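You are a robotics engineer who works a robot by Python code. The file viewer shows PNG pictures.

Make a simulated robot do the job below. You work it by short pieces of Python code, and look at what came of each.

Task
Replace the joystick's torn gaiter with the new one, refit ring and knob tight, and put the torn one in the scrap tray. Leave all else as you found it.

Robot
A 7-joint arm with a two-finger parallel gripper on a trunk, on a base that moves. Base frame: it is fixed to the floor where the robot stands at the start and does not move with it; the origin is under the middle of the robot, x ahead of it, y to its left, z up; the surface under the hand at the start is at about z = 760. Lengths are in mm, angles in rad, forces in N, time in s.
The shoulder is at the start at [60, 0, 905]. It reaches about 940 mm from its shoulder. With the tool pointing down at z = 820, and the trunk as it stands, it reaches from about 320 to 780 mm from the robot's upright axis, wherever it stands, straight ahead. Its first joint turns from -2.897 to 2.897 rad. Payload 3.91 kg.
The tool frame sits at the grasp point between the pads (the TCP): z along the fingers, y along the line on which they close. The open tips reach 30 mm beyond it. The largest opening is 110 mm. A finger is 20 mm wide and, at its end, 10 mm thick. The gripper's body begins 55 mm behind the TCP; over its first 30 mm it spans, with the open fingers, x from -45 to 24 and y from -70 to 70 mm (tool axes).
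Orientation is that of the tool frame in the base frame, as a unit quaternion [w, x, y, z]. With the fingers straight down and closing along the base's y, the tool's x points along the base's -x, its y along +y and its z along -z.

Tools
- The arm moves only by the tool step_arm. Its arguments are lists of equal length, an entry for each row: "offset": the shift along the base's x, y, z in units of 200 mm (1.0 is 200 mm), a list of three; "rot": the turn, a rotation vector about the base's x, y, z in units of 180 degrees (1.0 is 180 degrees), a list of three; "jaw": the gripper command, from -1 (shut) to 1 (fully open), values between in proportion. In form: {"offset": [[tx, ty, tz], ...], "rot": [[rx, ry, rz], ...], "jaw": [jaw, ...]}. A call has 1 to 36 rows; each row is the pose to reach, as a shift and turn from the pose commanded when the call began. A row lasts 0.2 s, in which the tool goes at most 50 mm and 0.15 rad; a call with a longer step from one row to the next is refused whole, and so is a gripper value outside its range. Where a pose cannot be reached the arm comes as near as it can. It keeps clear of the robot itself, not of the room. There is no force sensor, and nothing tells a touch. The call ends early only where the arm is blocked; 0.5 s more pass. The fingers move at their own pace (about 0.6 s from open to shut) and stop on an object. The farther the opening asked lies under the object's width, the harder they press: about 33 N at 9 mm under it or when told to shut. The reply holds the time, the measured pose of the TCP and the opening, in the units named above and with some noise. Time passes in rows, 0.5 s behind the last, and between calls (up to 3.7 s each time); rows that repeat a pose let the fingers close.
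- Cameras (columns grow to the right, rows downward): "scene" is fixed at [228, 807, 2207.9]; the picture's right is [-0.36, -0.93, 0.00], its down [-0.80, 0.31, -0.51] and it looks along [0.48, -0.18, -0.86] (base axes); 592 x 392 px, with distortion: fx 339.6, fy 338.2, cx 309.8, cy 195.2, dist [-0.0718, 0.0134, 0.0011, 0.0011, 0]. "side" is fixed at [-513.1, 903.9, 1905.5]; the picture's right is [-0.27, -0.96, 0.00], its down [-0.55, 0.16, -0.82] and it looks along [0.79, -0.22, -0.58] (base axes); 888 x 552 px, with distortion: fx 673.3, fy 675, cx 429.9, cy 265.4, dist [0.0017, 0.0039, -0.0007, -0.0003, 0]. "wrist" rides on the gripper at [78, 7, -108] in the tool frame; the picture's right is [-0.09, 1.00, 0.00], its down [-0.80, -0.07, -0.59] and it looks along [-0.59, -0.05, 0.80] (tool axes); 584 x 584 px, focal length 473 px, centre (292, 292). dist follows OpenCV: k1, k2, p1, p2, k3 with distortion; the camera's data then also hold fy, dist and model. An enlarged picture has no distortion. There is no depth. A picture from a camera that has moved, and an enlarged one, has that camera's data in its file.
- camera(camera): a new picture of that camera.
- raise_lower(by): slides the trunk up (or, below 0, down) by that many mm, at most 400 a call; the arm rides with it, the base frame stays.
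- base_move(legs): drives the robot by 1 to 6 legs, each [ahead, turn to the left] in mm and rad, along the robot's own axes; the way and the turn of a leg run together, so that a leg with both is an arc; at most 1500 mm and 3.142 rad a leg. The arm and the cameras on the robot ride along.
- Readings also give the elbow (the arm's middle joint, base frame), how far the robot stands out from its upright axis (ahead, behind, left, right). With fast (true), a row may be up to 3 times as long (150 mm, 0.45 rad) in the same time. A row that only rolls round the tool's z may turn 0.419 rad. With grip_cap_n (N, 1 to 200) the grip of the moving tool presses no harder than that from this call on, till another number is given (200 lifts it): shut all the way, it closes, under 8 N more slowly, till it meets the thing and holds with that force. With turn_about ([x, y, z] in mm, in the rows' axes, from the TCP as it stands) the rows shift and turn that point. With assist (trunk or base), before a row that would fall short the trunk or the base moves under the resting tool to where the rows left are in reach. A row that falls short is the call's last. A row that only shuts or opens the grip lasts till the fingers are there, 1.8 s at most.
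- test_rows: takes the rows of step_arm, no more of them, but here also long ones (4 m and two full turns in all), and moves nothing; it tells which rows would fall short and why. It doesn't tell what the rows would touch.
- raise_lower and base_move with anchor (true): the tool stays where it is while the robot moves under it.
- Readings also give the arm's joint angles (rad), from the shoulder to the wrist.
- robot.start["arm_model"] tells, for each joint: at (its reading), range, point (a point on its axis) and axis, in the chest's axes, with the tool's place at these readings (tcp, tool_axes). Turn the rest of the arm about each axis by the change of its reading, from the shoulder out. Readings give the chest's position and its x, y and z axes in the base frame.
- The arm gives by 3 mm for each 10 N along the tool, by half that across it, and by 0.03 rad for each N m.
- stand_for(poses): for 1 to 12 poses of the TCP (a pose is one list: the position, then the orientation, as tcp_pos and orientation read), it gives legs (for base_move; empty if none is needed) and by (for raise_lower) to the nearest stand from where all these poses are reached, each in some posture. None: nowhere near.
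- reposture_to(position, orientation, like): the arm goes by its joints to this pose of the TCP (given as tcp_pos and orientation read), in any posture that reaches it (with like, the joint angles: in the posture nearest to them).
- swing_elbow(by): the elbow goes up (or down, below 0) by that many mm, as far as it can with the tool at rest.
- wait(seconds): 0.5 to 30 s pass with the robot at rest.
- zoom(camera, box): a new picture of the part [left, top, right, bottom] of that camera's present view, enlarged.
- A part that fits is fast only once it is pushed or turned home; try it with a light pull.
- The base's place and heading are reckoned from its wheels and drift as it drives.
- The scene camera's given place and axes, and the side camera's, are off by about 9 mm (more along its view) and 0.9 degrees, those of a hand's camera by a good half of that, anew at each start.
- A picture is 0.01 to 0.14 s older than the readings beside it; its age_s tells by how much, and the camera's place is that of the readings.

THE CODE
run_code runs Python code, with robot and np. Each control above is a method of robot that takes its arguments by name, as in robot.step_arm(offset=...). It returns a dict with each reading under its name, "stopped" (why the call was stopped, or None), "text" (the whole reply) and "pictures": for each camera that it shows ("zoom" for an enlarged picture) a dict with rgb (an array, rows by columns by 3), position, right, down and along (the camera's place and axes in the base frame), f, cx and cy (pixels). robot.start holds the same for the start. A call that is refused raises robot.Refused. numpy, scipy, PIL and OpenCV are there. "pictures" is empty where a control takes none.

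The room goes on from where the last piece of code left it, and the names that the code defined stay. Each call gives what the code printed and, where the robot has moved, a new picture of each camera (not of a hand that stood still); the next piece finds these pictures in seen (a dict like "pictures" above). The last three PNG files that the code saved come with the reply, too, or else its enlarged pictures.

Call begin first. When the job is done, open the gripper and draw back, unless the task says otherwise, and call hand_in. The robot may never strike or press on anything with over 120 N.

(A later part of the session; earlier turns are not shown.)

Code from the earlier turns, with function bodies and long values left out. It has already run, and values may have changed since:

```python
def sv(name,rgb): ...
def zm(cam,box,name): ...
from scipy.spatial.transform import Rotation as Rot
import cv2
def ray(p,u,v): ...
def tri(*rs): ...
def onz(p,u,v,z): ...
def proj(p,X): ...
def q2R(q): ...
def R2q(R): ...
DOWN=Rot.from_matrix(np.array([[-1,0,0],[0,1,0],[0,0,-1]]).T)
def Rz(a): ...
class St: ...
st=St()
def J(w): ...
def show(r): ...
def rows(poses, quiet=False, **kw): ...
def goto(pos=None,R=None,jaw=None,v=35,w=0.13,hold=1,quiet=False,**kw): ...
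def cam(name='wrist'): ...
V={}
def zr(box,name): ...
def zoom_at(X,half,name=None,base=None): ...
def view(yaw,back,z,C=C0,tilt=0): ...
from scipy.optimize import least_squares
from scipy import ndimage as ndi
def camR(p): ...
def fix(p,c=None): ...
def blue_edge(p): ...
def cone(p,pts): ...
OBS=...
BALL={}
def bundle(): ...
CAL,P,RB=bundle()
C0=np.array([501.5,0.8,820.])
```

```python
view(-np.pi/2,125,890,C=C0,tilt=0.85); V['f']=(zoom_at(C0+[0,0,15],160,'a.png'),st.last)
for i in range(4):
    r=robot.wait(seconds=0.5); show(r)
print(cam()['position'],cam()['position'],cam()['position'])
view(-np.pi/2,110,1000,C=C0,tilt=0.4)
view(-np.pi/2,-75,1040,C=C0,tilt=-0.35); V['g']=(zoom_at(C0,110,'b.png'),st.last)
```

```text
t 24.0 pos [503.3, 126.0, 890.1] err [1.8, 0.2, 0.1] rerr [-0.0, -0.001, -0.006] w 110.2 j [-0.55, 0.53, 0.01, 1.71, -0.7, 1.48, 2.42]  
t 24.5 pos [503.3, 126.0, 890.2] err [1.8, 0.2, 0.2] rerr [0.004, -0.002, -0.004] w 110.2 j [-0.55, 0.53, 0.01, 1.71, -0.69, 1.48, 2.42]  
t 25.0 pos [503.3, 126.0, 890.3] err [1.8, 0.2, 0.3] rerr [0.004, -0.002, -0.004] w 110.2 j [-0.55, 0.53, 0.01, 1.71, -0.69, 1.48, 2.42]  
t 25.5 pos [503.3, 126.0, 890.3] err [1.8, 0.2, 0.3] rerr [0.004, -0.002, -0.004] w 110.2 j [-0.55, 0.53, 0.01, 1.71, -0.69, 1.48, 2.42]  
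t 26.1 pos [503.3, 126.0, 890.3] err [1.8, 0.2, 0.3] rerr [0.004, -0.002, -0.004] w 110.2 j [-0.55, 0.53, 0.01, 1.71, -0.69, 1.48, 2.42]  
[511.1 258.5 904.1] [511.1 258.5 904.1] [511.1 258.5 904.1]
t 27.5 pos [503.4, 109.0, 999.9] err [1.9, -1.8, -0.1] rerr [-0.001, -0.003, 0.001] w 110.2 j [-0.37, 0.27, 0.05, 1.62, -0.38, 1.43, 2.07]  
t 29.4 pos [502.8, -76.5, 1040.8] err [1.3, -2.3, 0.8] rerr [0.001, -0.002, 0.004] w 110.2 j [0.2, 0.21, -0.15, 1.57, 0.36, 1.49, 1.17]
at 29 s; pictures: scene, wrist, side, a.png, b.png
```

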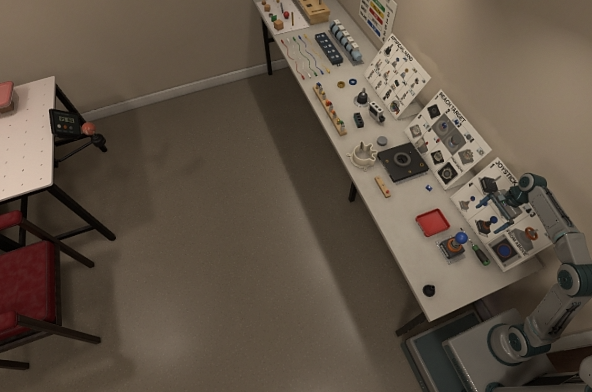

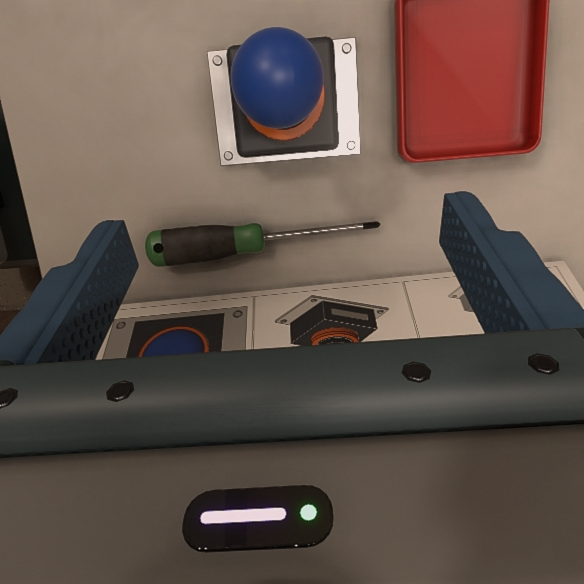

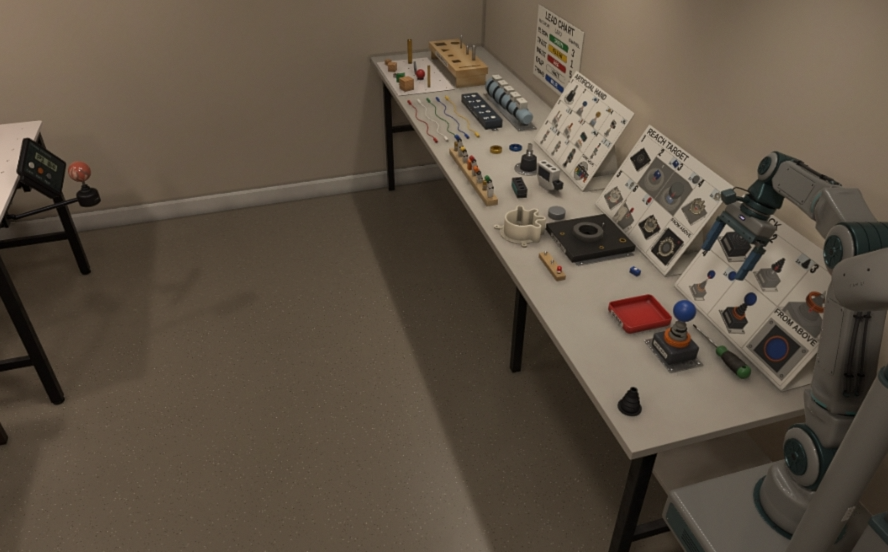

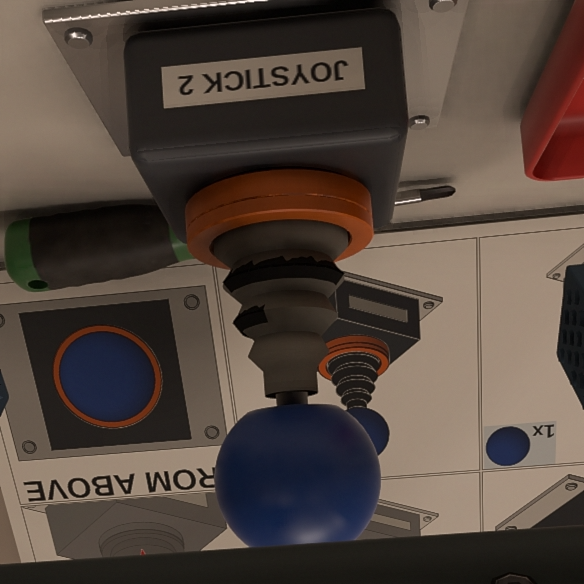

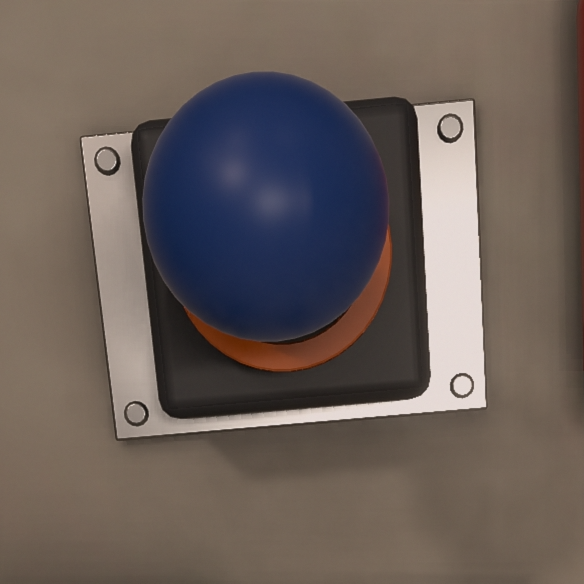

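```python
OBS['e']=dict(A=(61,55),C=(463,15),D=(442,191))
OBS['f']=dict(A=(78,40),D=(419,123))
OBS['g']=dict(A=(107,160),C=(450,128),B=(136,413),D=(462,385),cA=(81,138),cC=(474,100),cB=(117,439),cD=(486,407))
c,al,s=cone(V['g'][0],blue_edge(V['g'][0])); OBS['g']['ball']=c; BALL['g']=al; print(c,al,s)
CAL,P,RB=bundle()
AX=np.mean([P[n] for n in 'ABCD'],0)[:2]; print(AX)
def sil(p,u,v,ax=None):
    # radius and height of a silhouette point of a body of revolution about a vertical axis
    ax=AX if ax is None else ax
    o,d=ray(p,u,v); t=((ax-o[:2])@d[:2])/(d[:2]@d[:2]); X=o+t*d
    return round(float(np.linalg.norm(X[:2]-ax)),1),round(float(X[2]),1)
def circ(p,z,r,ax=None,n=90):
    ax=AX if ax is None else ax
    return np.array([proj(p,[ax[0]+r*np.cos(a),ax[1]+r*np.sin(a),z]) for a in np.linspace(0,2*np.pi,n)])
def draw(p,circs,name,ax=None,rot=False,scale=1.5):
    im=cv2.resize(np.ascontiguousarray(p['rgb']).astype(np.uint8),None,fx=scale,fy=scale,interpolation=cv2.INTER_CUBIC)
    for c in circs:
        for u,v in circ(p,c[0],c[1],c[2] if len(c)>2 else ax): cv2.circle(im,(int(round((u+.5)*scale-.5)),int(round((v+.5)*scale-.5))),1,(0,255,0),-1)
    sv(name,np.rot90(im,2) if rot else im)
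f=fix(V['f'][0])
for n,uv in dict(ringLb=(186,206),ringLt=(187,240),ringRt=(373,228),ringRb=(371,198),g1L=(223,285),g1R=(344,276),g2L=(233,323),g2R=(337,314),g3L=(248,356),neckL=(265,393),neckR=(319,389),shaftL=(277,399),shaftR=(308,397),flatL=(258,410),flatR=(328,405),ballL=(216,480),ballR=(381,470)).items(): print(n,sil(f,*uv))
```

```text
(np.float64(265.21210894426315), np.float64(209.12805805012488)) 0.08607703541328246 0.41452445661074977
cal [1.7865, 3.4794, -9.7194, 0.0053, 0.0041, -0.0001] sd [0.5312, 0.8133, 1.5248, 0.0015, 0.002, 0.0028] rb 24.734681449785175 rms 0.5074449856587759
A [449.8  37.3 766.9] [0.4 0.4 0.6]
B [449.9 -36.1 766.9] [0.3 0.3 0.8]
C [552.9  37.5 766.8] [0.4 0.5 0.6]
D [553.1 -35.9 766.5] [0.4 0.3 0.6]
ball [501.3   0.9 895.4] [0.3 0.3 0.8]
cA [442.3  44.8 764.4] [0.4 0.4 0.7]
cB [442.3 -43.6 764.3] [0.3 0.3 0.8]
cC [560.7  45.  764.1] [0.5 0.5 0.8]
cD [560.6 -43.3 764.5] [0.4 0.4 0.8]
[501.4   0.7]
ringLb (29.1, 805.7)
ringLt (29.4, 816.8)
ringRt (29.6, 817.3)
ringRb (29.7, 807.5)
g1L (19.0, 831.5)
g1R (19.4, 831.4)
g2L (16.6, 843.9)
g2R (16.3, 843.3)
g3L (12.6, 854.6)
neckL (8.0, 866.6)
neckR (8.9, 866.6)
shaftL (4.4, 868.8)
shaftR (5.3, 868.8)
flatL (10.6, 871.8)
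flatR (11.3, 871.8)
ballL (24.9, 892.9)
ballR (26.1, 893.3)
at 29 s; pictures: none, as the robot has not moved
```

```python
def tool2base(X,r=None):
    r=st.last if r is None else r
    return np.array(r['tcp_pos'])+q2R(r['orientation']).apply(X)
z=robot.zoom(camera='wrist',box=[400,170,540,310])['pictures']['zoom']
z2=robot.zoom(camera='wrist',box=[40,190,180,330])['pictures']['zoom']
ims=[]
for zz,s in((z2,-1),(z,1)):
    im=np.ascontiguousarray(zz['rgb']).copy(); im=np.clip(im*1.8,0,255).astype(np.uint8)
    for q,col in((zz,(255,0,0)),(fix(zz),(0,255,0))):
        for X in([10,55*s,30],[-10,55*s,30],[10,65*s,30],[10,55*s,0],[-10,55*s,0]):
            u,v=proj(q,tool2base(X)); cv2.circle(im,(int(u),int(v)),3,col,-1)
    ims.append(im)
sv('a.png',np.hstack(ims))
draw(f,[(802,29.5),(817,29.5),(817,22)],'b.png',rot=True)
draw(fix(V['e'][0]),[(802,29.5),(817,29.5),(817,22)],'c.png',rot=True)
```

```text
at 29 s; pictures: a.png, b.png, c.png
```

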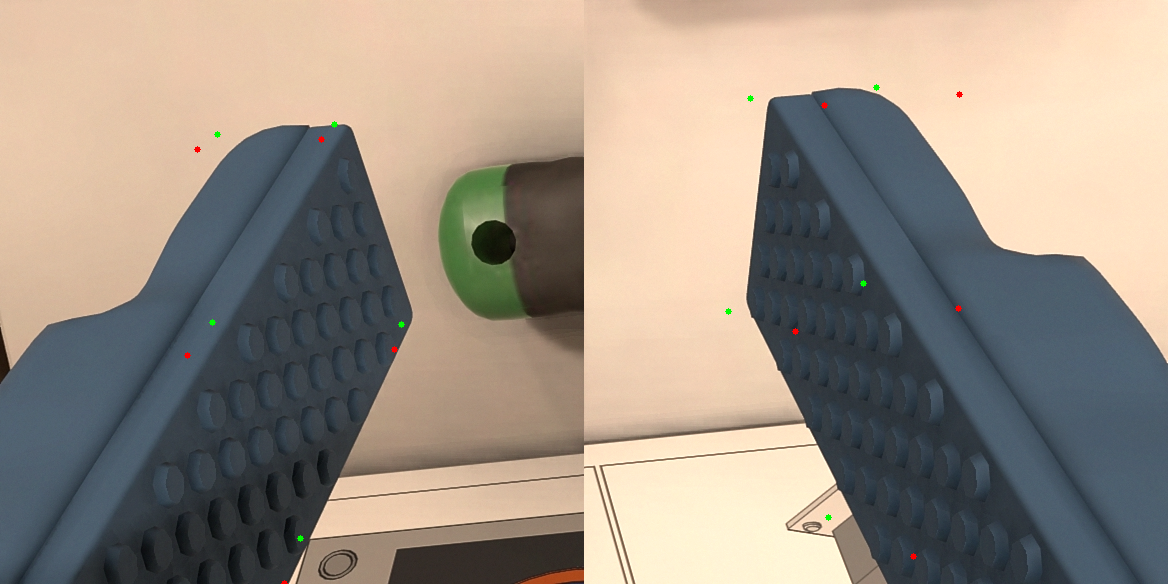

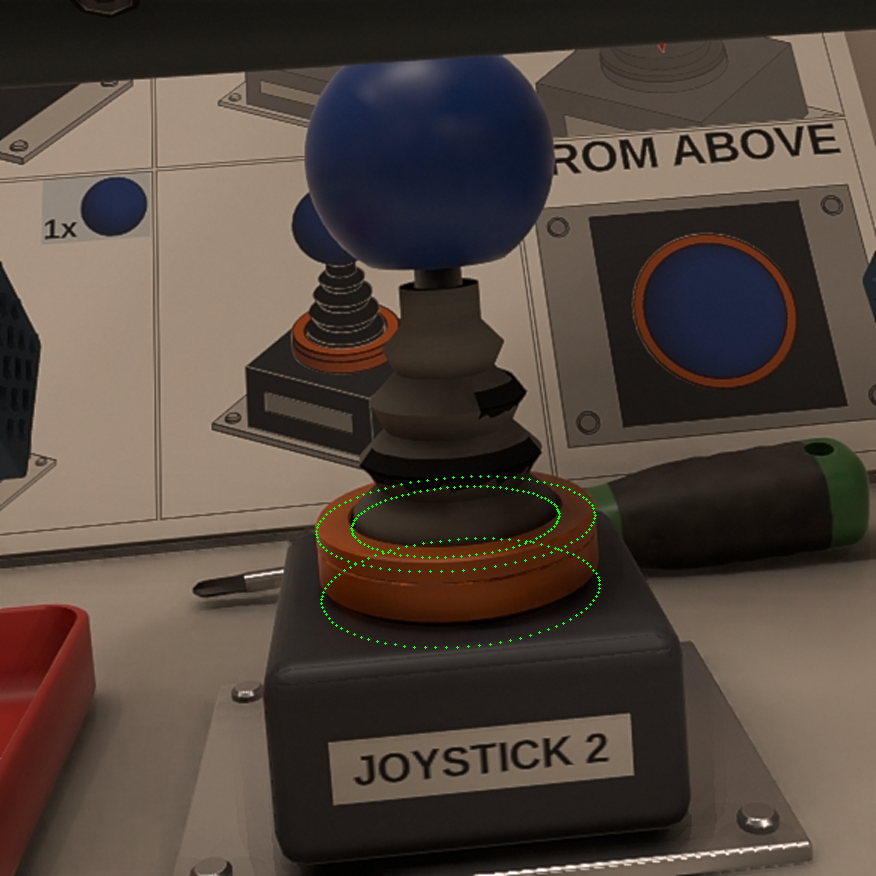

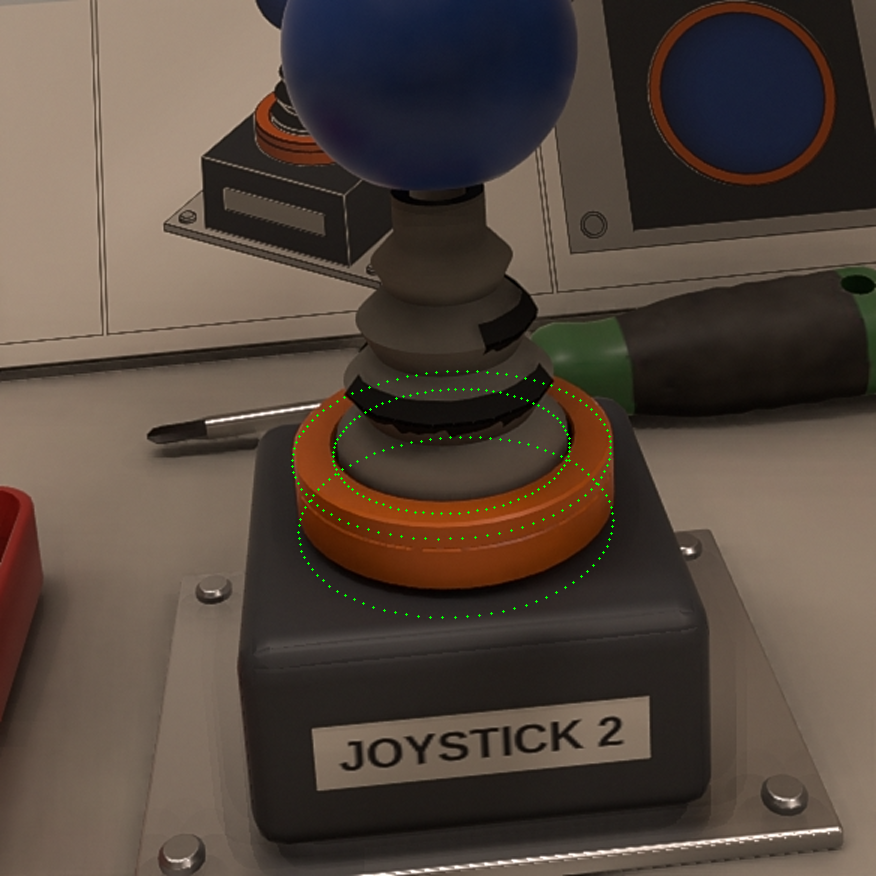

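```python
FING=[(z2,tool2base([10,-55.1,30]),(351,124)),(z2,tool2base([-10,-55.1,30]),(414,318)),(z,tool2base([10,55.1,30]),(186,97)),(z,tool2base([-10,55.1,30]),(162,308))]
def bundle():
    names=sorted({n for o in OBS.values() for n in o})
    X0=np.array([tri(*[ray(V[k][0],*OBS[k][n]) for k in OBS if n in OBS[k]])[0] for n in names])
    ks=list(OBS)
    def res(x):
        c=x[:6]; rb=x[6]; X=x[7:7+3*len(names)].reshape(-1,3); E=x[7+3*len(names):].reshape(-1,6); out=[]
        for zz,Xf,uv in FING: out+=list((proj(fix(zz,c),Xf)-uv)/4)
        for k,e in zip(ks,E):
            q=fix(V[k][0],c+e)
            for n,uv in OBS[k].items(): out+=list((proj(q,X[names.index(n)])-uv)/1.0)
            if k in BALL: out.append((np.arcsin(rb/np.linalg.norm(X[names.index('ball')]-q['position']))-BALL[k])*q['f']/0.7)
            out+=list(e[:3]/0.4)+list(e[3:]/0.0015)
        out+=list(c[:3]/5)+list(c[3:]/0.008)
        return np.array(out)
    s=least_squares(res,np.r_[np.zeros(6),22,X0.ravel(),np.zeros(6*len(ks))],x_scale='jac')
    cov=np.linalg.inv(s.jac.T@s.jac); sd=np.sqrt(np.diag(cov))
    print('cal',np.round(s.x[:6],4).tolist(),'sd',np.round(sd[:6],4).tolist(),'rb',s.x[6],'rms',np.sqrt(np.mean(s.fun**2)),'fing',s.fun[:8]*4)
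    P=dict(zip(names,s.x[7:7+3*len(names)].reshape(-1,3)))
    for i,n in enumerate(names): print(n,P[n],sd[7+3*i:10+3*i])
    for k,e in zip(ks,s.x[7+3*len(names):].reshape(-1,6)): print(k,np.round(e[:3],2).tolist(),np.round(e[3:],4).tolist())
    return s.x[:6],P,s.x[6]
CAL,P,RB=bundle()
AX=np.mean([P[n] for n in 'ABCD'],0)[:2]; print(AX)
view(-np.pi/2,60,1040)
G0=np.array([385,180,780.])
goto([330,160,980],DOWN,hold=3); V['h']=(zoom_at(G0,90,'a.png'),st.last)
```

```text
cal [0.1901, 3.9207, -9.7047, 0.0065, 0.0072, -0.0022] sd [0.3406, 0.3189, 0.4866, 0.0014, 0.0016, 0.0021] rb 24.714654707790732 rms 0.5466285812351113 fing [-4.6 -3.8 -1.7  2.9 -4.2 -0.3 -4.3  2.5]
A [449.1  37.1 766.9] [0.3 0.4 0.6]
B [449.5 -36.3 766.8] [0.3 0.4 0.8]
C [552.3  37.7 766.8] [0.4 0.4 0.7]
D [552.7 -35.8 766.4] [0.3 0.4 0.7]
ball [500.7   0.8 895.7] [0.3 0.3 0.4]
cA [441.6  44.6 764.5] [0.4 0.4 0.8]
cB [442.  -43.9 764.2] [0.3 0.4 0.8]
cC [560.   45.2 764.1] [0.4 0.4 0.8]
cD [560.3 -43.2 764.4] [0.4 0.4 0.8]
z0 [0.24, 0.09, -0.01] [-0.0007, 0.0015, 0.0002]
c [0.29, -0.19, -0.18] [0.0008, 0.0012, -0.0002]
b [0.16, 0.04, 0.13] [0.0011, -0.0005, -0.0005]
a [-0.24, -0.11, 0.29] [-0.0008, -0.0012, 0.0001]
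d [0.53, -0.0, -0.23] [0.0006, 0.0019, -0.0005]
e [0.24, -0.09, 0.02] [0.0002, 0.001, 0.0003]
f [0.23, -0.06, 0.05] [0.0, 0.0007, 0.0006]
g [0.31, 0.21, -0.18] [-0.0005, 0.0003, 0.0002]
[500.9   0.7]
t 30.9 pos [498.6, 55.3, 1040.1] err [2.6, -0.7, 0.1] rerr [-0.003, 0.0, -0.0] w 110.2 j [-0.13, 0.14, -0.01, 1.63, 0.0, 1.38, 1.7]  
t 34.2 pos [331.0, 160.0, 981.2] err [1.0, 0.0, 1.2] rerr [-0.002, 0.0, -0.004] w 110.2 j [-0.34, -0.16, 0.18, 2.13, 0.03, 1.17, 0.5]
at 34 s; pictures: scene, wrist, side, a.png
```

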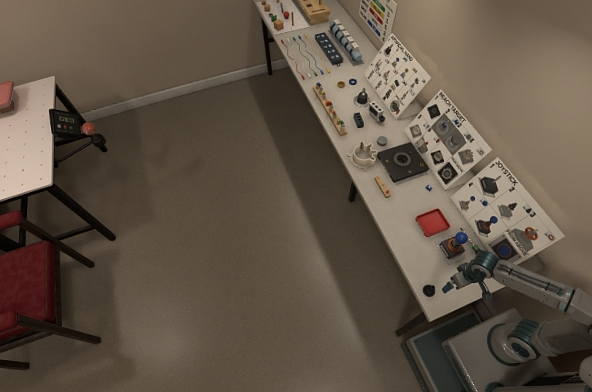

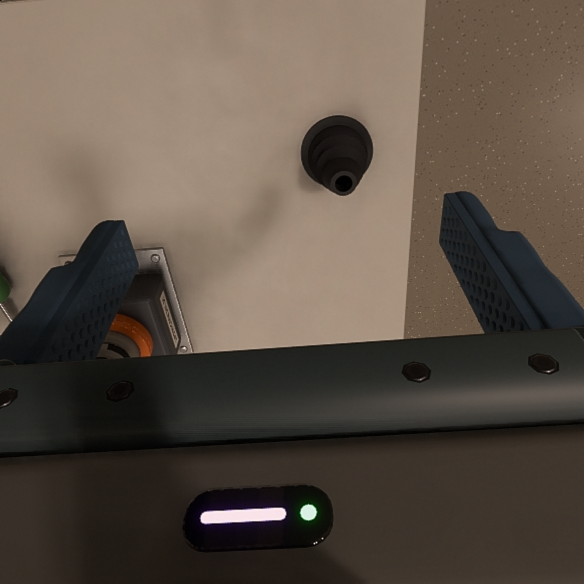

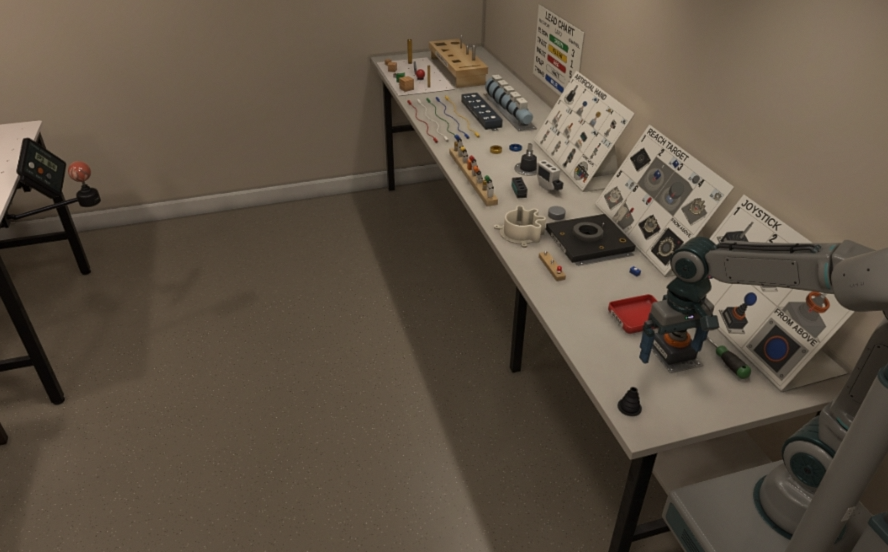

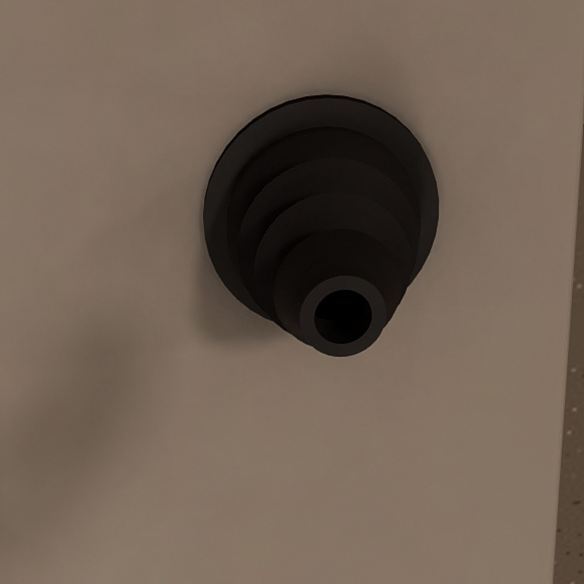

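```python
h=fix(V['h'][0])
print(onz(h,321,210,762.5), onz(h,343,316,761+58))
G0=np.array([*onz(h,321,210,762.5)[:2],790.])
goto([G0[0],G0[1]+90,980],Rz(-np.pi/2)*DOWN)
view(-np.pi/2,100,880,C=G0,tilt=0.7); V['i']=(zoom_at(G0,100,'a.png'),st.last)
sv('a.png',np.clip(V['i'][0]['rgb']*2.0,0,255))
```

```text
[372.7 191.2 762.5] [373.6 190.9 819. ]
t 37.5 pos [372.7, 281.0, 981.8] err [-0.0, -0.2, 1.8] rerr [-0.001, 0.004, -0.001] w 110.2 j [-0.42, 0.12, 0.34, 1.83, -0.04, 1.2, 2.35]  
t 39.4 pos [374.3, 290.7, 880.0] err [1.6, -0.5, 0.0] rerr [-0.002, 0.001, 0.003] w 110.2 j [-0.69, 0.54, 0.32, 1.68, -0.51, 1.59, 2.76]
at 39 s; pictures: scene, wrist, side, a.png
```

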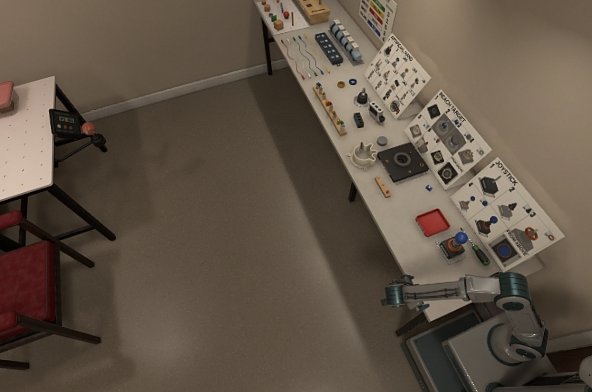

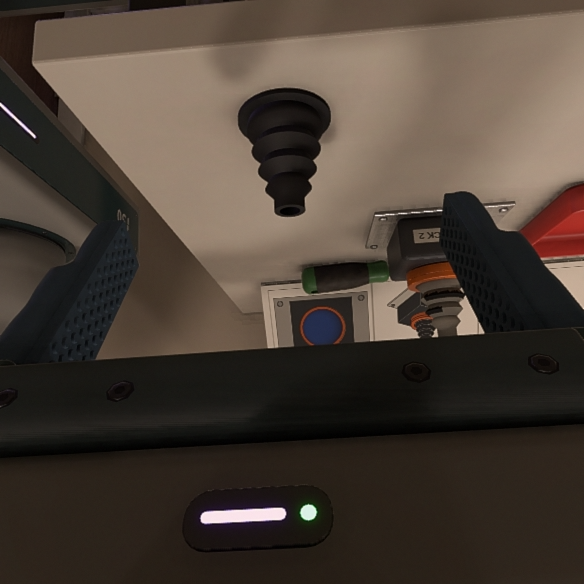

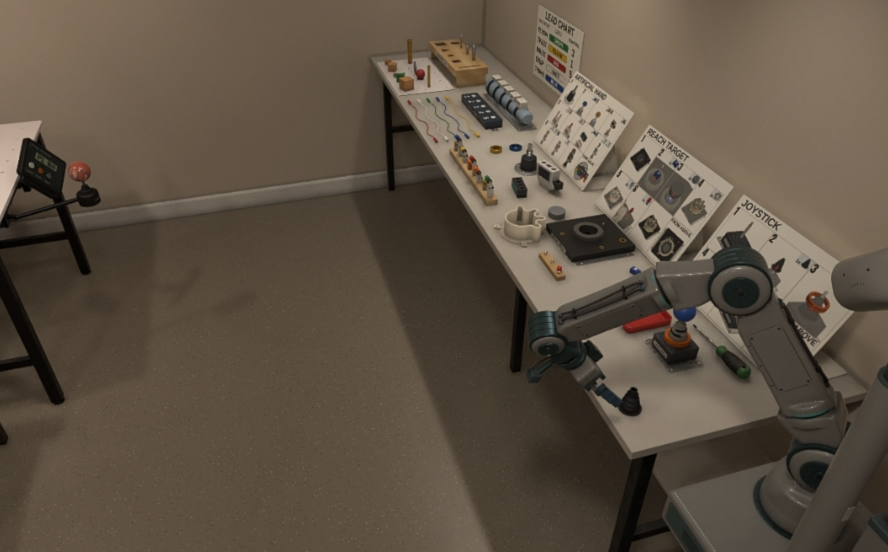

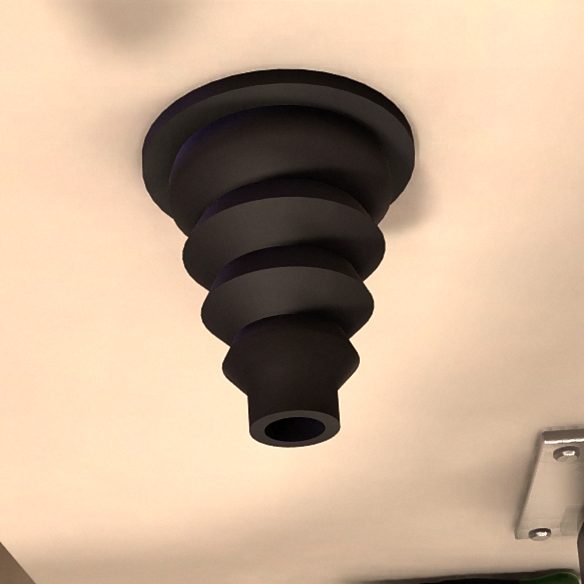

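```python
i_=fix(V['i'][0])
GT,e=tri(ray(h,343.3,316),ray(i_,294.5,428.5)); print(GT,e)
GX=GT[:2].copy()
for n,uv in dict(flL=(142,165),flR=(415,152),b0L=(168,192),b1L=(182,258),b1R=(385,246),b2L=(201,312),b2R=(374,303),b3L=(222,368),b3R=(360,361),nL=(249,430),nR=(340,426),hL=(264,430),hR=(325,427)).items(): print(n,sil(i_,*uv,ax=GX))
i2=dict(i_); i2['rgb']=np.clip(i_['rgb']*2.0,0,255)
draw(i2,[(761,25.5),(764,25.5),(GT[2],8.3)],'a.png',ax=GX,rot=True)
def meas(): return np.array(st.last['tcp_pos'])
def fine(target,axes=(0,1,2),tol=0.3,n=4):
    target=np.array(target,float)
    for i in range(n):
        e=np.zeros(3); ax=list(axes); e[ax]=(target-meas())[ax]
        if np.abs(e).max()<tol: break
        goto(st.pos+np.clip(e,-4,4),quiet=True)
    print('fine',meas(),'cmd',st.pos)
goto([380,270,1000],Rz(-np.pi/2)*DOWN)
goto([AX[0],AX[1],1000])
fine([AX[0],AX[1],1000])
```

```text
[373.9 191.2 817.3] [0.5, 0.5]
flL (26.8, 762.3)
flR (25.9, 763.0)
b0L (22.1, 767.8)
b1L (19.9, 781.8)
b1R (18.8, 781.8)
b2L (16.7, 793.0)
b2R (15.9, 793.3)
b3L (13.3, 804.5)
b3R (12.5, 804.7)
nL (8.8, 817.0)
nR (8.0, 817.3)
hL (6.0, 817.1)
hR (5.2, 817.3)
t 41.1 pos [382.0, 269.5, 999.6] err [2.0, -0.5, -0.4] rerr [-0.004, -0.004, -0.0] w 110.2 j [-0.38, 0.1, 0.35, 1.79, -0.04, 1.25, 2.31]  
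t 43.4 pos [500.3, 1.1, 1001.3] err [-0.6, 0.4, 1.3] rerr [0.001, 0.004, -0.0] w 110.2 j [0.02, 0.16, 0.03, 1.72, -0.0, 1.27, 1.58]  
fine [ 500.3   -0.6 1000.1] cmd [498.9  -0.8 999.3]
at 46 s; pictures: scene, wrist, side, a.png
```

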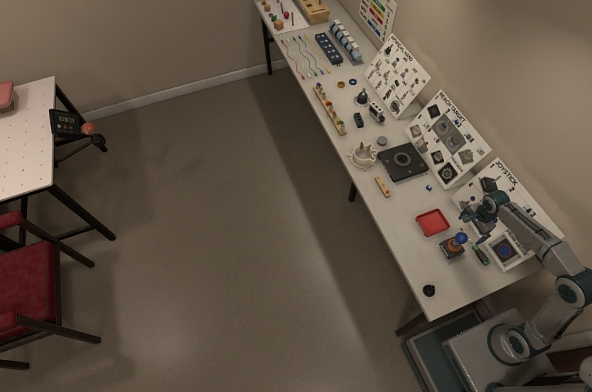

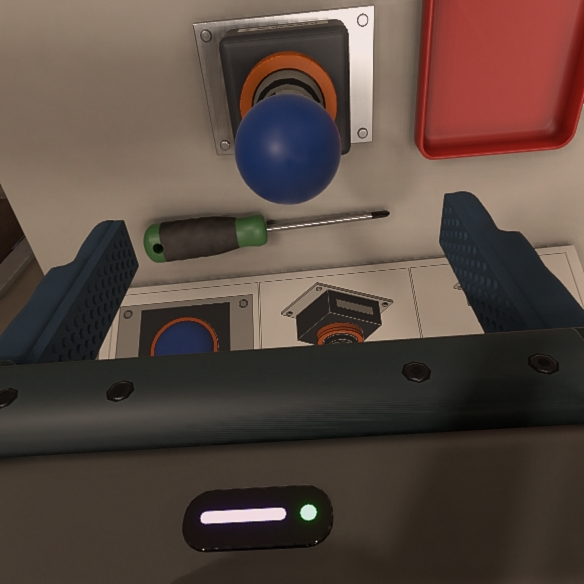

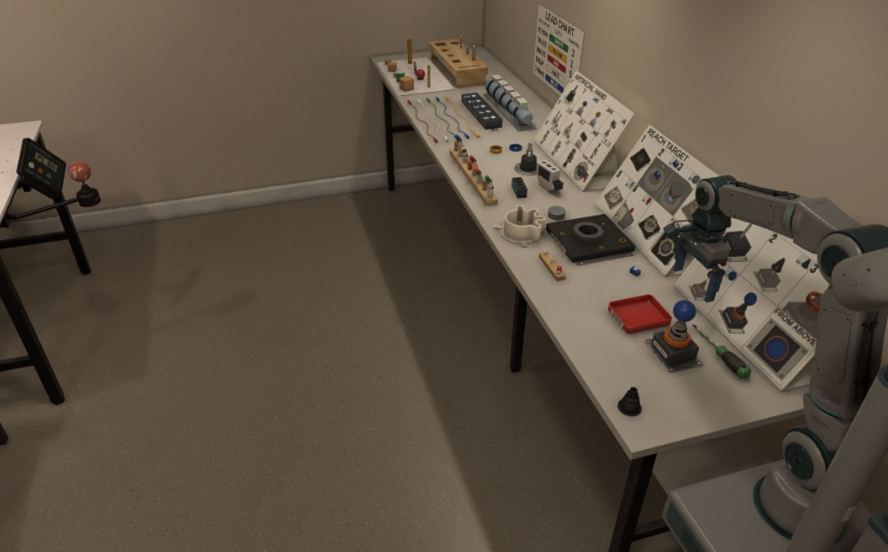

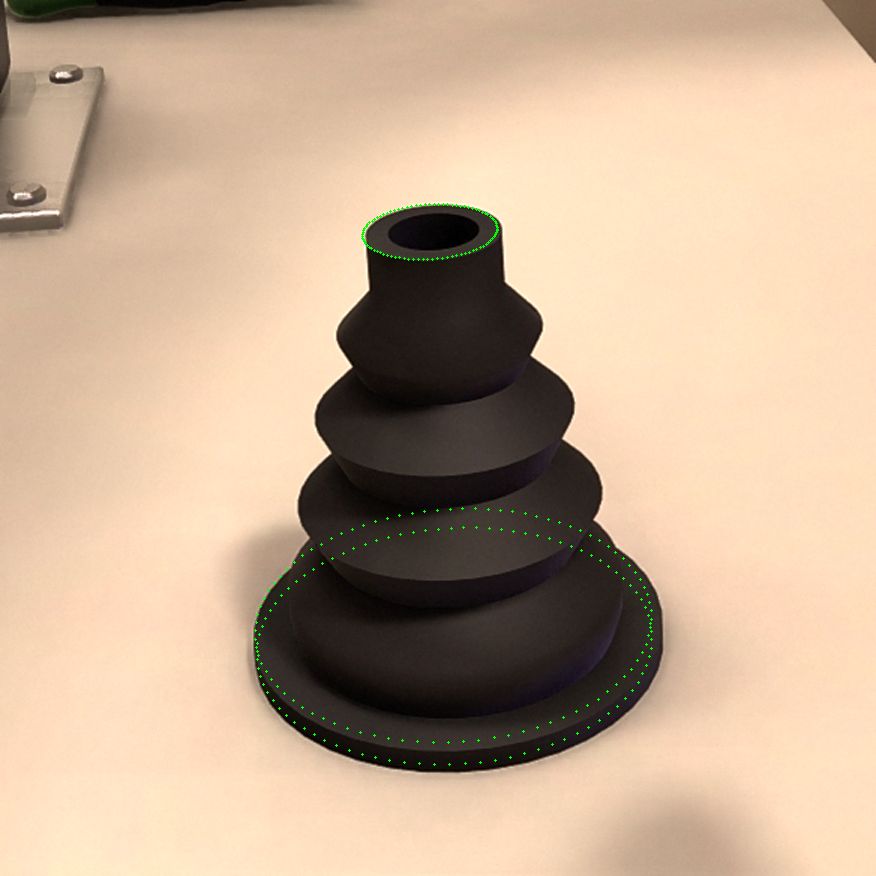

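```python
goto([AX[0],AX[1],960],Rz(-2.6)*DOWN,hold=3)
print(st.last['text'])
goto([AX[0],AX[1],910.5],v=15,hold=3)
for i in range(3): r=robot.wait(seconds=0.5); st.last=r; show(r)
for i in range(4):
    e=np.array([AX[0],AX[1],910.5])-meas()
    goto(st.pos+0.6*e,hold=3); print(st.pos)
```

```text
t 47.8 pos [502.7, 0.5, 960.5] err [1.8, -0.2, 0.5] rerr [0.001, -0.002, -0.003] w 110.2 j [-0.07, 0.18, -0.08, 1.8, 0.02, 1.16, 2.59]  
clock: 47.8
tcp_pos: [502.7, 0.5, 960.5]
orientation: [0.0, 0.964, 0.266, 0.001]
grip_width: 110.2
joint angles: [-0.066, 0.183, -0.075, 1.799, 0.017, 1.157, 2.588]
elbow: [167.7, 4.0, 1271.1]
joints allow a turn about the tool's z of: [0.349, -5.76]
trunk travel left (down, up): [-350.0, 260.0]
robot x, y, heading: [1.7, -1.5, -0.004]
stands out: [599.0, 251.0, 258.0, 258.0]
chest position: [0.6, -0.6, 906.1]
chest axes: [[1.0, 0.0, 0.0], [0.0, 1.0, -0.0001], [0.0, 0.0001, 1.0]]
t 49.3 pos [503.2, 0.3, 911.3] err [2.3, -0.4, 0.8] rerr [0.001, -0.002, -0.003] w 110.2 j [-0.07, 0.23, -0.08, 1.88, 0.02, 1.02, 2.58]  
t 49.8 pos [503.1, 0.3, 911.4] err [2.2, -0.4, 0.9] rerr [0.001, -0.002, -0.003] w 110.2 j [-0.07, 0.23, -0.08, 1.88, 0.02, 1.02, 2.58]  
t 50.3 pos [503.1, 0.3, 911.4] err [2.2, -0.4, 0.9] rerr [0.001, -0.002, -0.003] w 110.2 j [-0.07, 0.23, -0.08, 1.88, 0.02, 1.02, 2.58]  
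t 50.8 pos [503.1, 0.3, 911.3] err [2.2, -0.4, 0.8] rerr [0.001, -0.002, -0.003] w 110.2 j [-0.07, 0.23, -0.08, 1.88, 0.02, 1.02, 2.58]  
t 51.7 pos [501.6, 1.6, 910.3] err [2.0, 0.7, 0.3] rerr [0.001, -0.002, -0.001] w 110.2 j [-0.07, 0.23, -0.08, 1.89, 0.02, 1.02, 2.58]  
[499.6   0.9 910. ]
t 52.6 pos [501.5, -0.0, 910.4] err [2.4, -0.4, 0.3] rerr [0.001, -0.002, -0.003] w 110.2 j [-0.07, 0.23, -0.08, 1.89, 0.02, 1.02, 2.58]  
[499.1   0.4 910.1]
t 53.5 pos [500.5, -0.1, 911.7] err [1.7, -0.9, 1.5] rerr [0.001, -0.002, -0.003] w 110.2 j [-0.07, 0.23, -0.08, 1.89, 0.02, 1.02, 2.58]  
[498.8   0.8 910.2]
t 54.4 pos [500.4, 1.6, 910.9] err [1.4, 0.4, 1.4] rerr [0.001, -0.002, -0.003] w 110.2 j [-0.07, 0.22, -0.08, 1.9, 0.02, 1.02, 2.58]  
[499.    1.2 909.5]
at 54 s; pictures: scene, wrist, side
```

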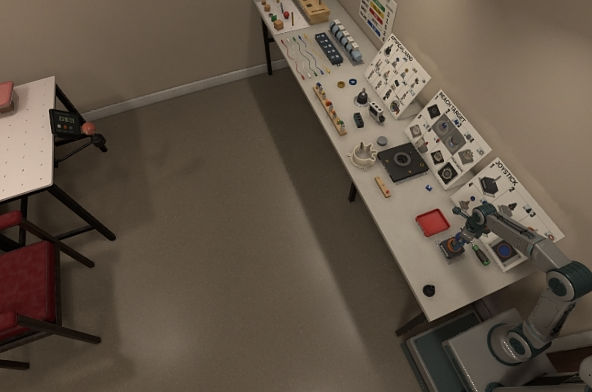

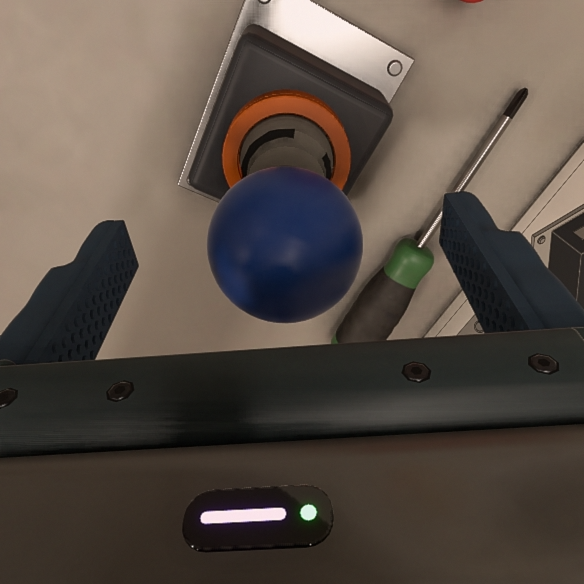

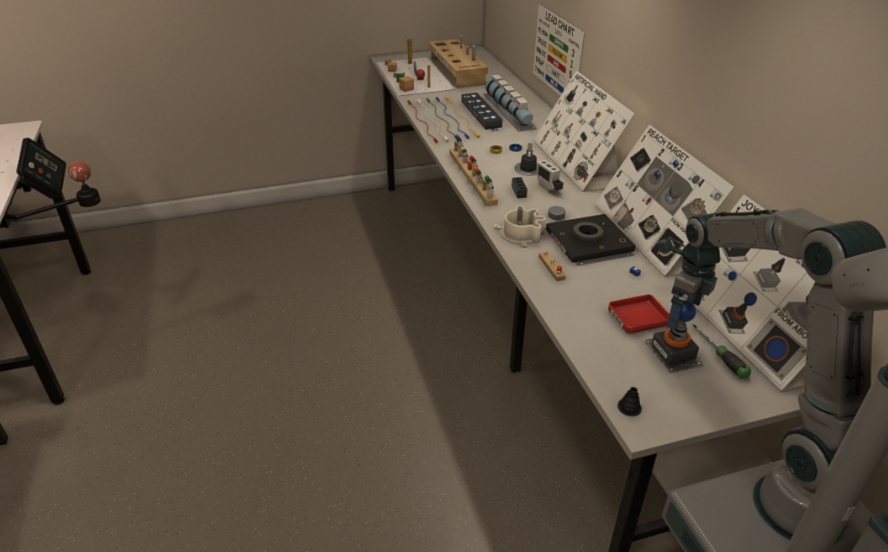

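```python
def ball_meas(p=None,guess=None,save=None):
    # fits the ball's outline by radial edges; returns centre in base and in tool
    p=cam() if p is None else p
    q=fix(p); a=cv2.GaussianBlur(p['rgb'].astype(np.float32),(0,0),0.7)
    b=(a[...,2]-a[...,0])/(a.sum(2)+25)
    X=np.array(guess if guess is not None else tool2base([0,0,15]),float)
    for it,span in enumerate((0.22,0.08,0.04)):
        d=X-q['position']; L=np.linalg.norm(d); d/=L; al=np.arcsin(RB/L)
        e1=np.cross(d,q['down']); e1/=np.linalg.norm(e1); e2=np.cross(d,e1); D=[]
        for t in np.linspace(0,2*np.pi,120,endpoint=False):
            s=al*np.linspace(1-span,1+span,61); dirs=np.cos(s)[:,None]*d+np.sin(s)[:,None]*(np.cos(t)*e1+np.sin(t)*e2)
            zz=dirs@q['along']; u=q['cx']+q['f']*(dirs@q['right'])/zz; v=q['cy']+q['f']*(dirs@q['down'])/zz
            if u.min()<1 or v.min()<1 or u.max()>582 or v.max()>582: continue
            pr=ndi.map_coordinates(a[...,0],[v,u],order=1); pb=ndi.map_coordinates(b,[v,u],order=1)
            if pb[-4:].mean()>-0.02 or pb[:4].mean()<0.0: continue
            g=np.gradient(ndi.gaussian_filter1d(pr,1.5)); k=np.argmax(g)
            if 0<k<60: D.append(dirs[k])
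        D=np.array(D); w=np.ones(len(D),bool)
        for j in range(6):
            A=np.linalg.lstsq(D[w],np.ones(w.sum()),rcond=None)[0]; ax=A/np.linalg.norm(A); ang=np.arccos(D@ax); al=np.median(ang[w]); res=(ang-al)*q['f']
            w=np.abs(res)<max(0.6,2*np.std(res[w]))
        X=q['position']+ax*RB/np.sin(al)
    T=q2R(st.last['orientation']).inv().apply(X-meas())
    print('ball base',np.round(X,2).tolist(),'tool',np.round(T,2).tolist(),'n',w.sum(),'sd',round(np.std(res[w]),2))
    return X,T
for k in ('b','c','d','g'): ball_meas(V[k][0],P['ball'])
X,T=ball_meas()
BIAS=np.array([1.8,0,0.8])
def yawof(R=None):
    R=st.R if R is None else R
    v=R.apply([-1,0,0]); return np.arctan2(v[1],v[0])
def roll(y0,y1,dz=0,step=0.3,quiet=True,hold=0):
    # from yaw y0 to y1 (unwrapped), rising dz
    n=max(1,int(np.ceil(abs(y1-y0)/step))); p0=st.pos.copy()
    ps=[(p0+[0,0,dz*k/n],Rz(y0+(y1-y0)*k/n)*DOWN,st.jaw) for k in range(1,n+1)]
    m=max(1,int(3.0/(abs(y1-y0)/n+1e-9)))
    ps+= [ps[-1]]*hold
    for i in range(0,len(ps),m): r=rows(ps[i:i+m],quiet=True)
    if not quiet: show(r)
    return r
def grip(jaw,n=4,quiet=False,**kw): return rows([(st.pos,st.R,jaw)]*n,quiet=quiet,**kw)
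goto(np.r_[AX,910.5]-BIAS,jaw=J(64),hold=3)
grip(-1,n=3)
ball_meas()
roll(-2.6,-1.0,step=0.12,quiet=False)
ball_meas();
```

```text
ball base [500.9, 5.68, 903.13] tool [2.5, -3.25, 7.77] n 79 sd 0.24
ball base [496.34, -0.2, 901.8] tool [-4.42, -0.54, 9.09] n 88 sd 0.26
ball base [501.81, -3.82, 902.81] tool [-1.59, 5.37, 8.09] n 93 sd 0.25
ball base [500.66, -0.34, 903.17] tool [-0.78, 1.79, 7.72] n 78 sd 0.41
ball base [501.93, 3.55, 896.54] tool [2.28, -0.9, 14.37] n 101 sd 0.27
t 55.6 pos [500.5, 0.5, 912.0] err [1.4, -0.2, 2.3] rerr [0.001, -0.002, -0.003] w 63.6 j [-0.07, 0.23, -0.08, 1.89, 0.02, 1.02, 2.58]  
t 57.0 pos [500.1, 0.6, 911.9] err [1.0, -0.1, 2.2] rerr [0.001, -0.002, -0.003] w 50.2 j [-0.07, 0.23, -0.08, 1.9, 0.02, 1.02, 2.58]  
ball base [501.27, 3.19, 897.97] tool [2.31, -1.63, 13.93] n 74 sd 0.27
t 60.2 pos [500.6, 1.9, 911.7] err [1.5, 1.2, 2.0] rerr [-0.002, 0.001, 0.003] w 50.2 j [0.15, 0.23, 0.18, 1.89, -0.05, 1.02, 1.04]  
ball base [500.09, 1.36, 898.24] tool [-0.17, -0.7, 13.46] n 66 sd 0.24
at 60 s; pictures: scene, wrist, side
```

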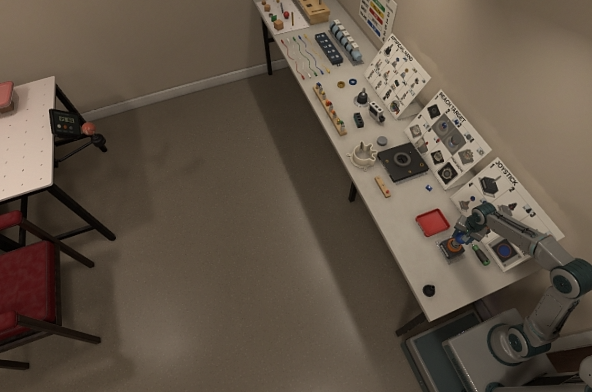

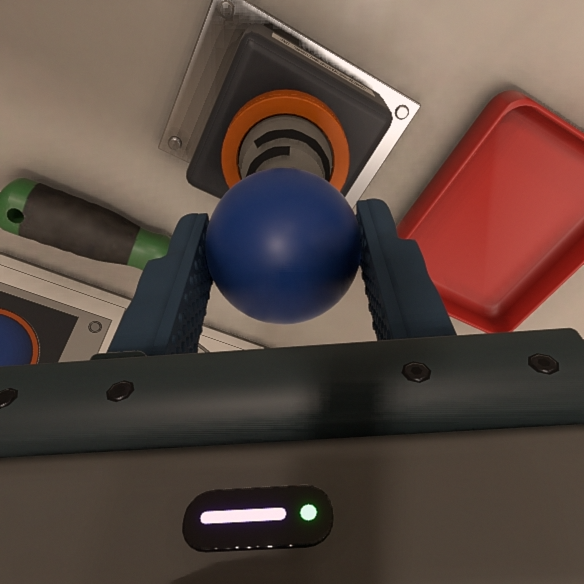

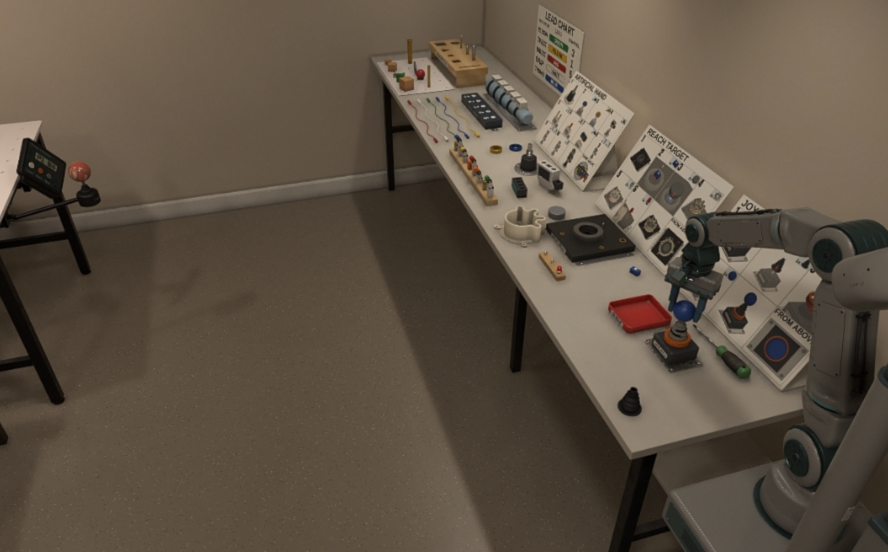

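```python
RB=25.5
roll(-1.0,2.7,dz=0.5,step=0.25,quiet=False)
ball_meas()
grip(J(80),n=2)
ball_meas()
roll(2.7,-2.6,step=0.4,quiet=False,hold=1)
grip(1,n=2)
ball_meas();
```

```text
t 63.9 pos [499.6, 2.8, 911.1] err [0.5, 2.1, 0.9] rerr [0.0, 0.002, 0.004] w 50.2 j [0.62, 0.29, 0.74, 1.89, -0.22, 1.04, -2.49]  
ball base [501.41, 3.41, 894.16] tool [1.42, -1.32, 16.94] n 74 sd 0.17
t 64.7 pos [501.8, -0.9, 911.1] err [2.7, -1.6, 0.9] rerr [0.0, 0.002, 0.004] w 80.1 j [0.62, 0.29, 0.74, 1.89, -0.22, 1.04, -2.5]  
ball base [501.93, 2.84, 895.57] tool [-1.44, -3.45, 15.53] n 100 sd 0.2
t 68.6 pos [500.9, 1.0, 910.6] err [1.8, 0.3, 0.4] rerr [0.003, 0.005, -0.001] w 80.1 j [-0.04, 0.23, -0.05, 1.89, 0.02, 1.02, 2.59]  
t 69.4 pos [500.9, 1.1, 910.6] err [1.8, 0.4, 0.4] rerr [0.003, 0.005, 0.001] w 110.0 j [-0.04, 0.23, -0.05, 1.89, 0.02, 1.02, 2.58]  
ball base [499.78, 0.91, 895.22] tool [-1.01, -0.34, 15.38] n 102 sd 0.28
at 69 s; pictures: scene, wrist, side
```

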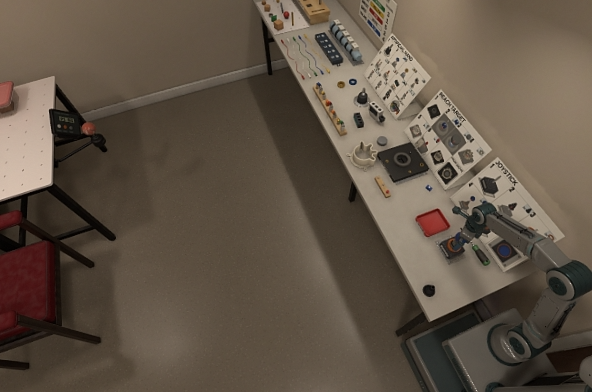

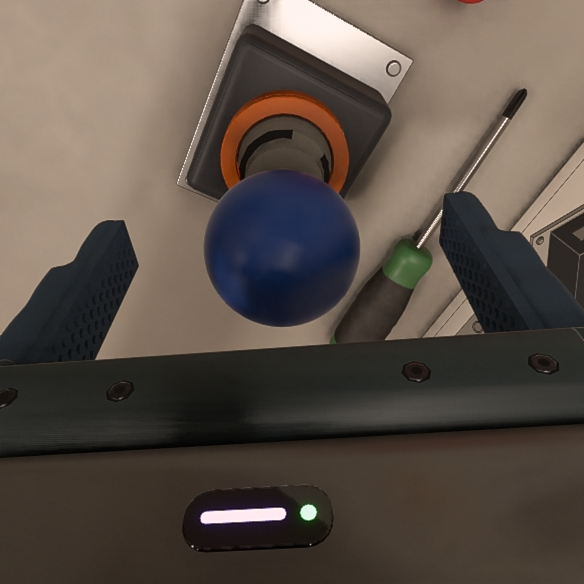

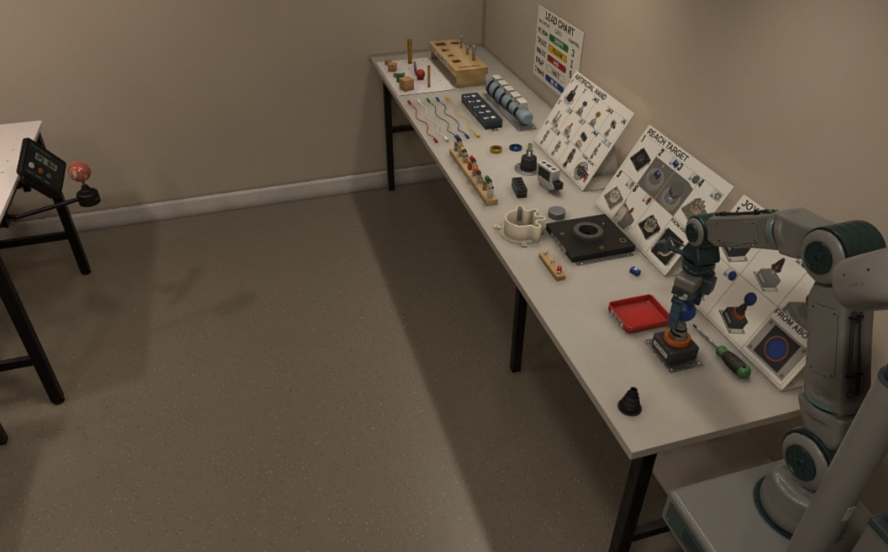

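```python
K0=892.4
zb=895.2
goto(np.r_[AX+[0,0.6],zb+16.5]-BIAS,jaw=J(64),hold=2)
ball_meas()
grip(-1,n=2)
ball_meas()
roll(-2.6,0,dz=1.4,step=0.25,quiet=False); ball_meas()
roll(0,2.6,dz=1.4,step=0.25,quiet=False); ball_meas()
goto(st.pos+[0,0,4],v=2); ball_meas();
```

```text
t 70.6 pos [500.5, 1.0, 912.4] err [1.4, -0.3, 1.5] rerr [0.001, 0.002, 0.003] w 64.1 j [-0.04, 0.22, -0.05, 1.89, 0.01, 1.02, 2.59]  
ball base [499.12, 1.62, 894.1] tool [-0.83, -1.2, 18.3] n 92 sd 0.32
t 71.6 pos [500.5, 1.1, 912.4] err [1.4, -0.2, 1.5] rerr [0.001, 0.002, 0.003] w 50.4 j [-0.04, 0.22, -0.05, 1.89, 0.01, 1.02, 2.59]  
ball base [498.93, 1.64, 893.9] tool [-1.04, -1.23, 18.51] n 71 sd 0.27
t 74.2 pos [501.1, 1.3, 912.8] err [2.0, 0.0, 0.5] rerr [0.0, -0.004, 0.004] w 50.4 j [0.22, 0.23, 0.26, 1.89, -0.07, 1.02, 0.06]  
ball base [501.99, -0.64, 893.78] tool [-0.81, -1.95, 19.02] n 70 sd 0.54
t 76.8 pos [500.6, 1.4, 912.7] err [1.5, 0.1, -1.0] rerr [-0.0, -0.0, 0.003] w 50.4 j [0.57, 0.28, 0.68, 1.89, -0.2, 1.04, -2.42]  
ball base [501.02, 2.31, 896.37] tool [-0.11, -1.0, 16.33] n 77 sd 0.19
t 77.5 pos [500.6, 1.4, 912.7] err [1.5, 0.1, -5.0] rerr [-0.0, -0.0, 0.003] w 50.4 j [0.57, 0.27, 0.68, 1.89, -0.2, 1.04, -2.42]  
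ball base [500.99, 2.4, 896.32] tool [-0.17, -1.06, 16.38] n 79 sd 0.21
at 78 s; pictures: scene, wrist, side
```

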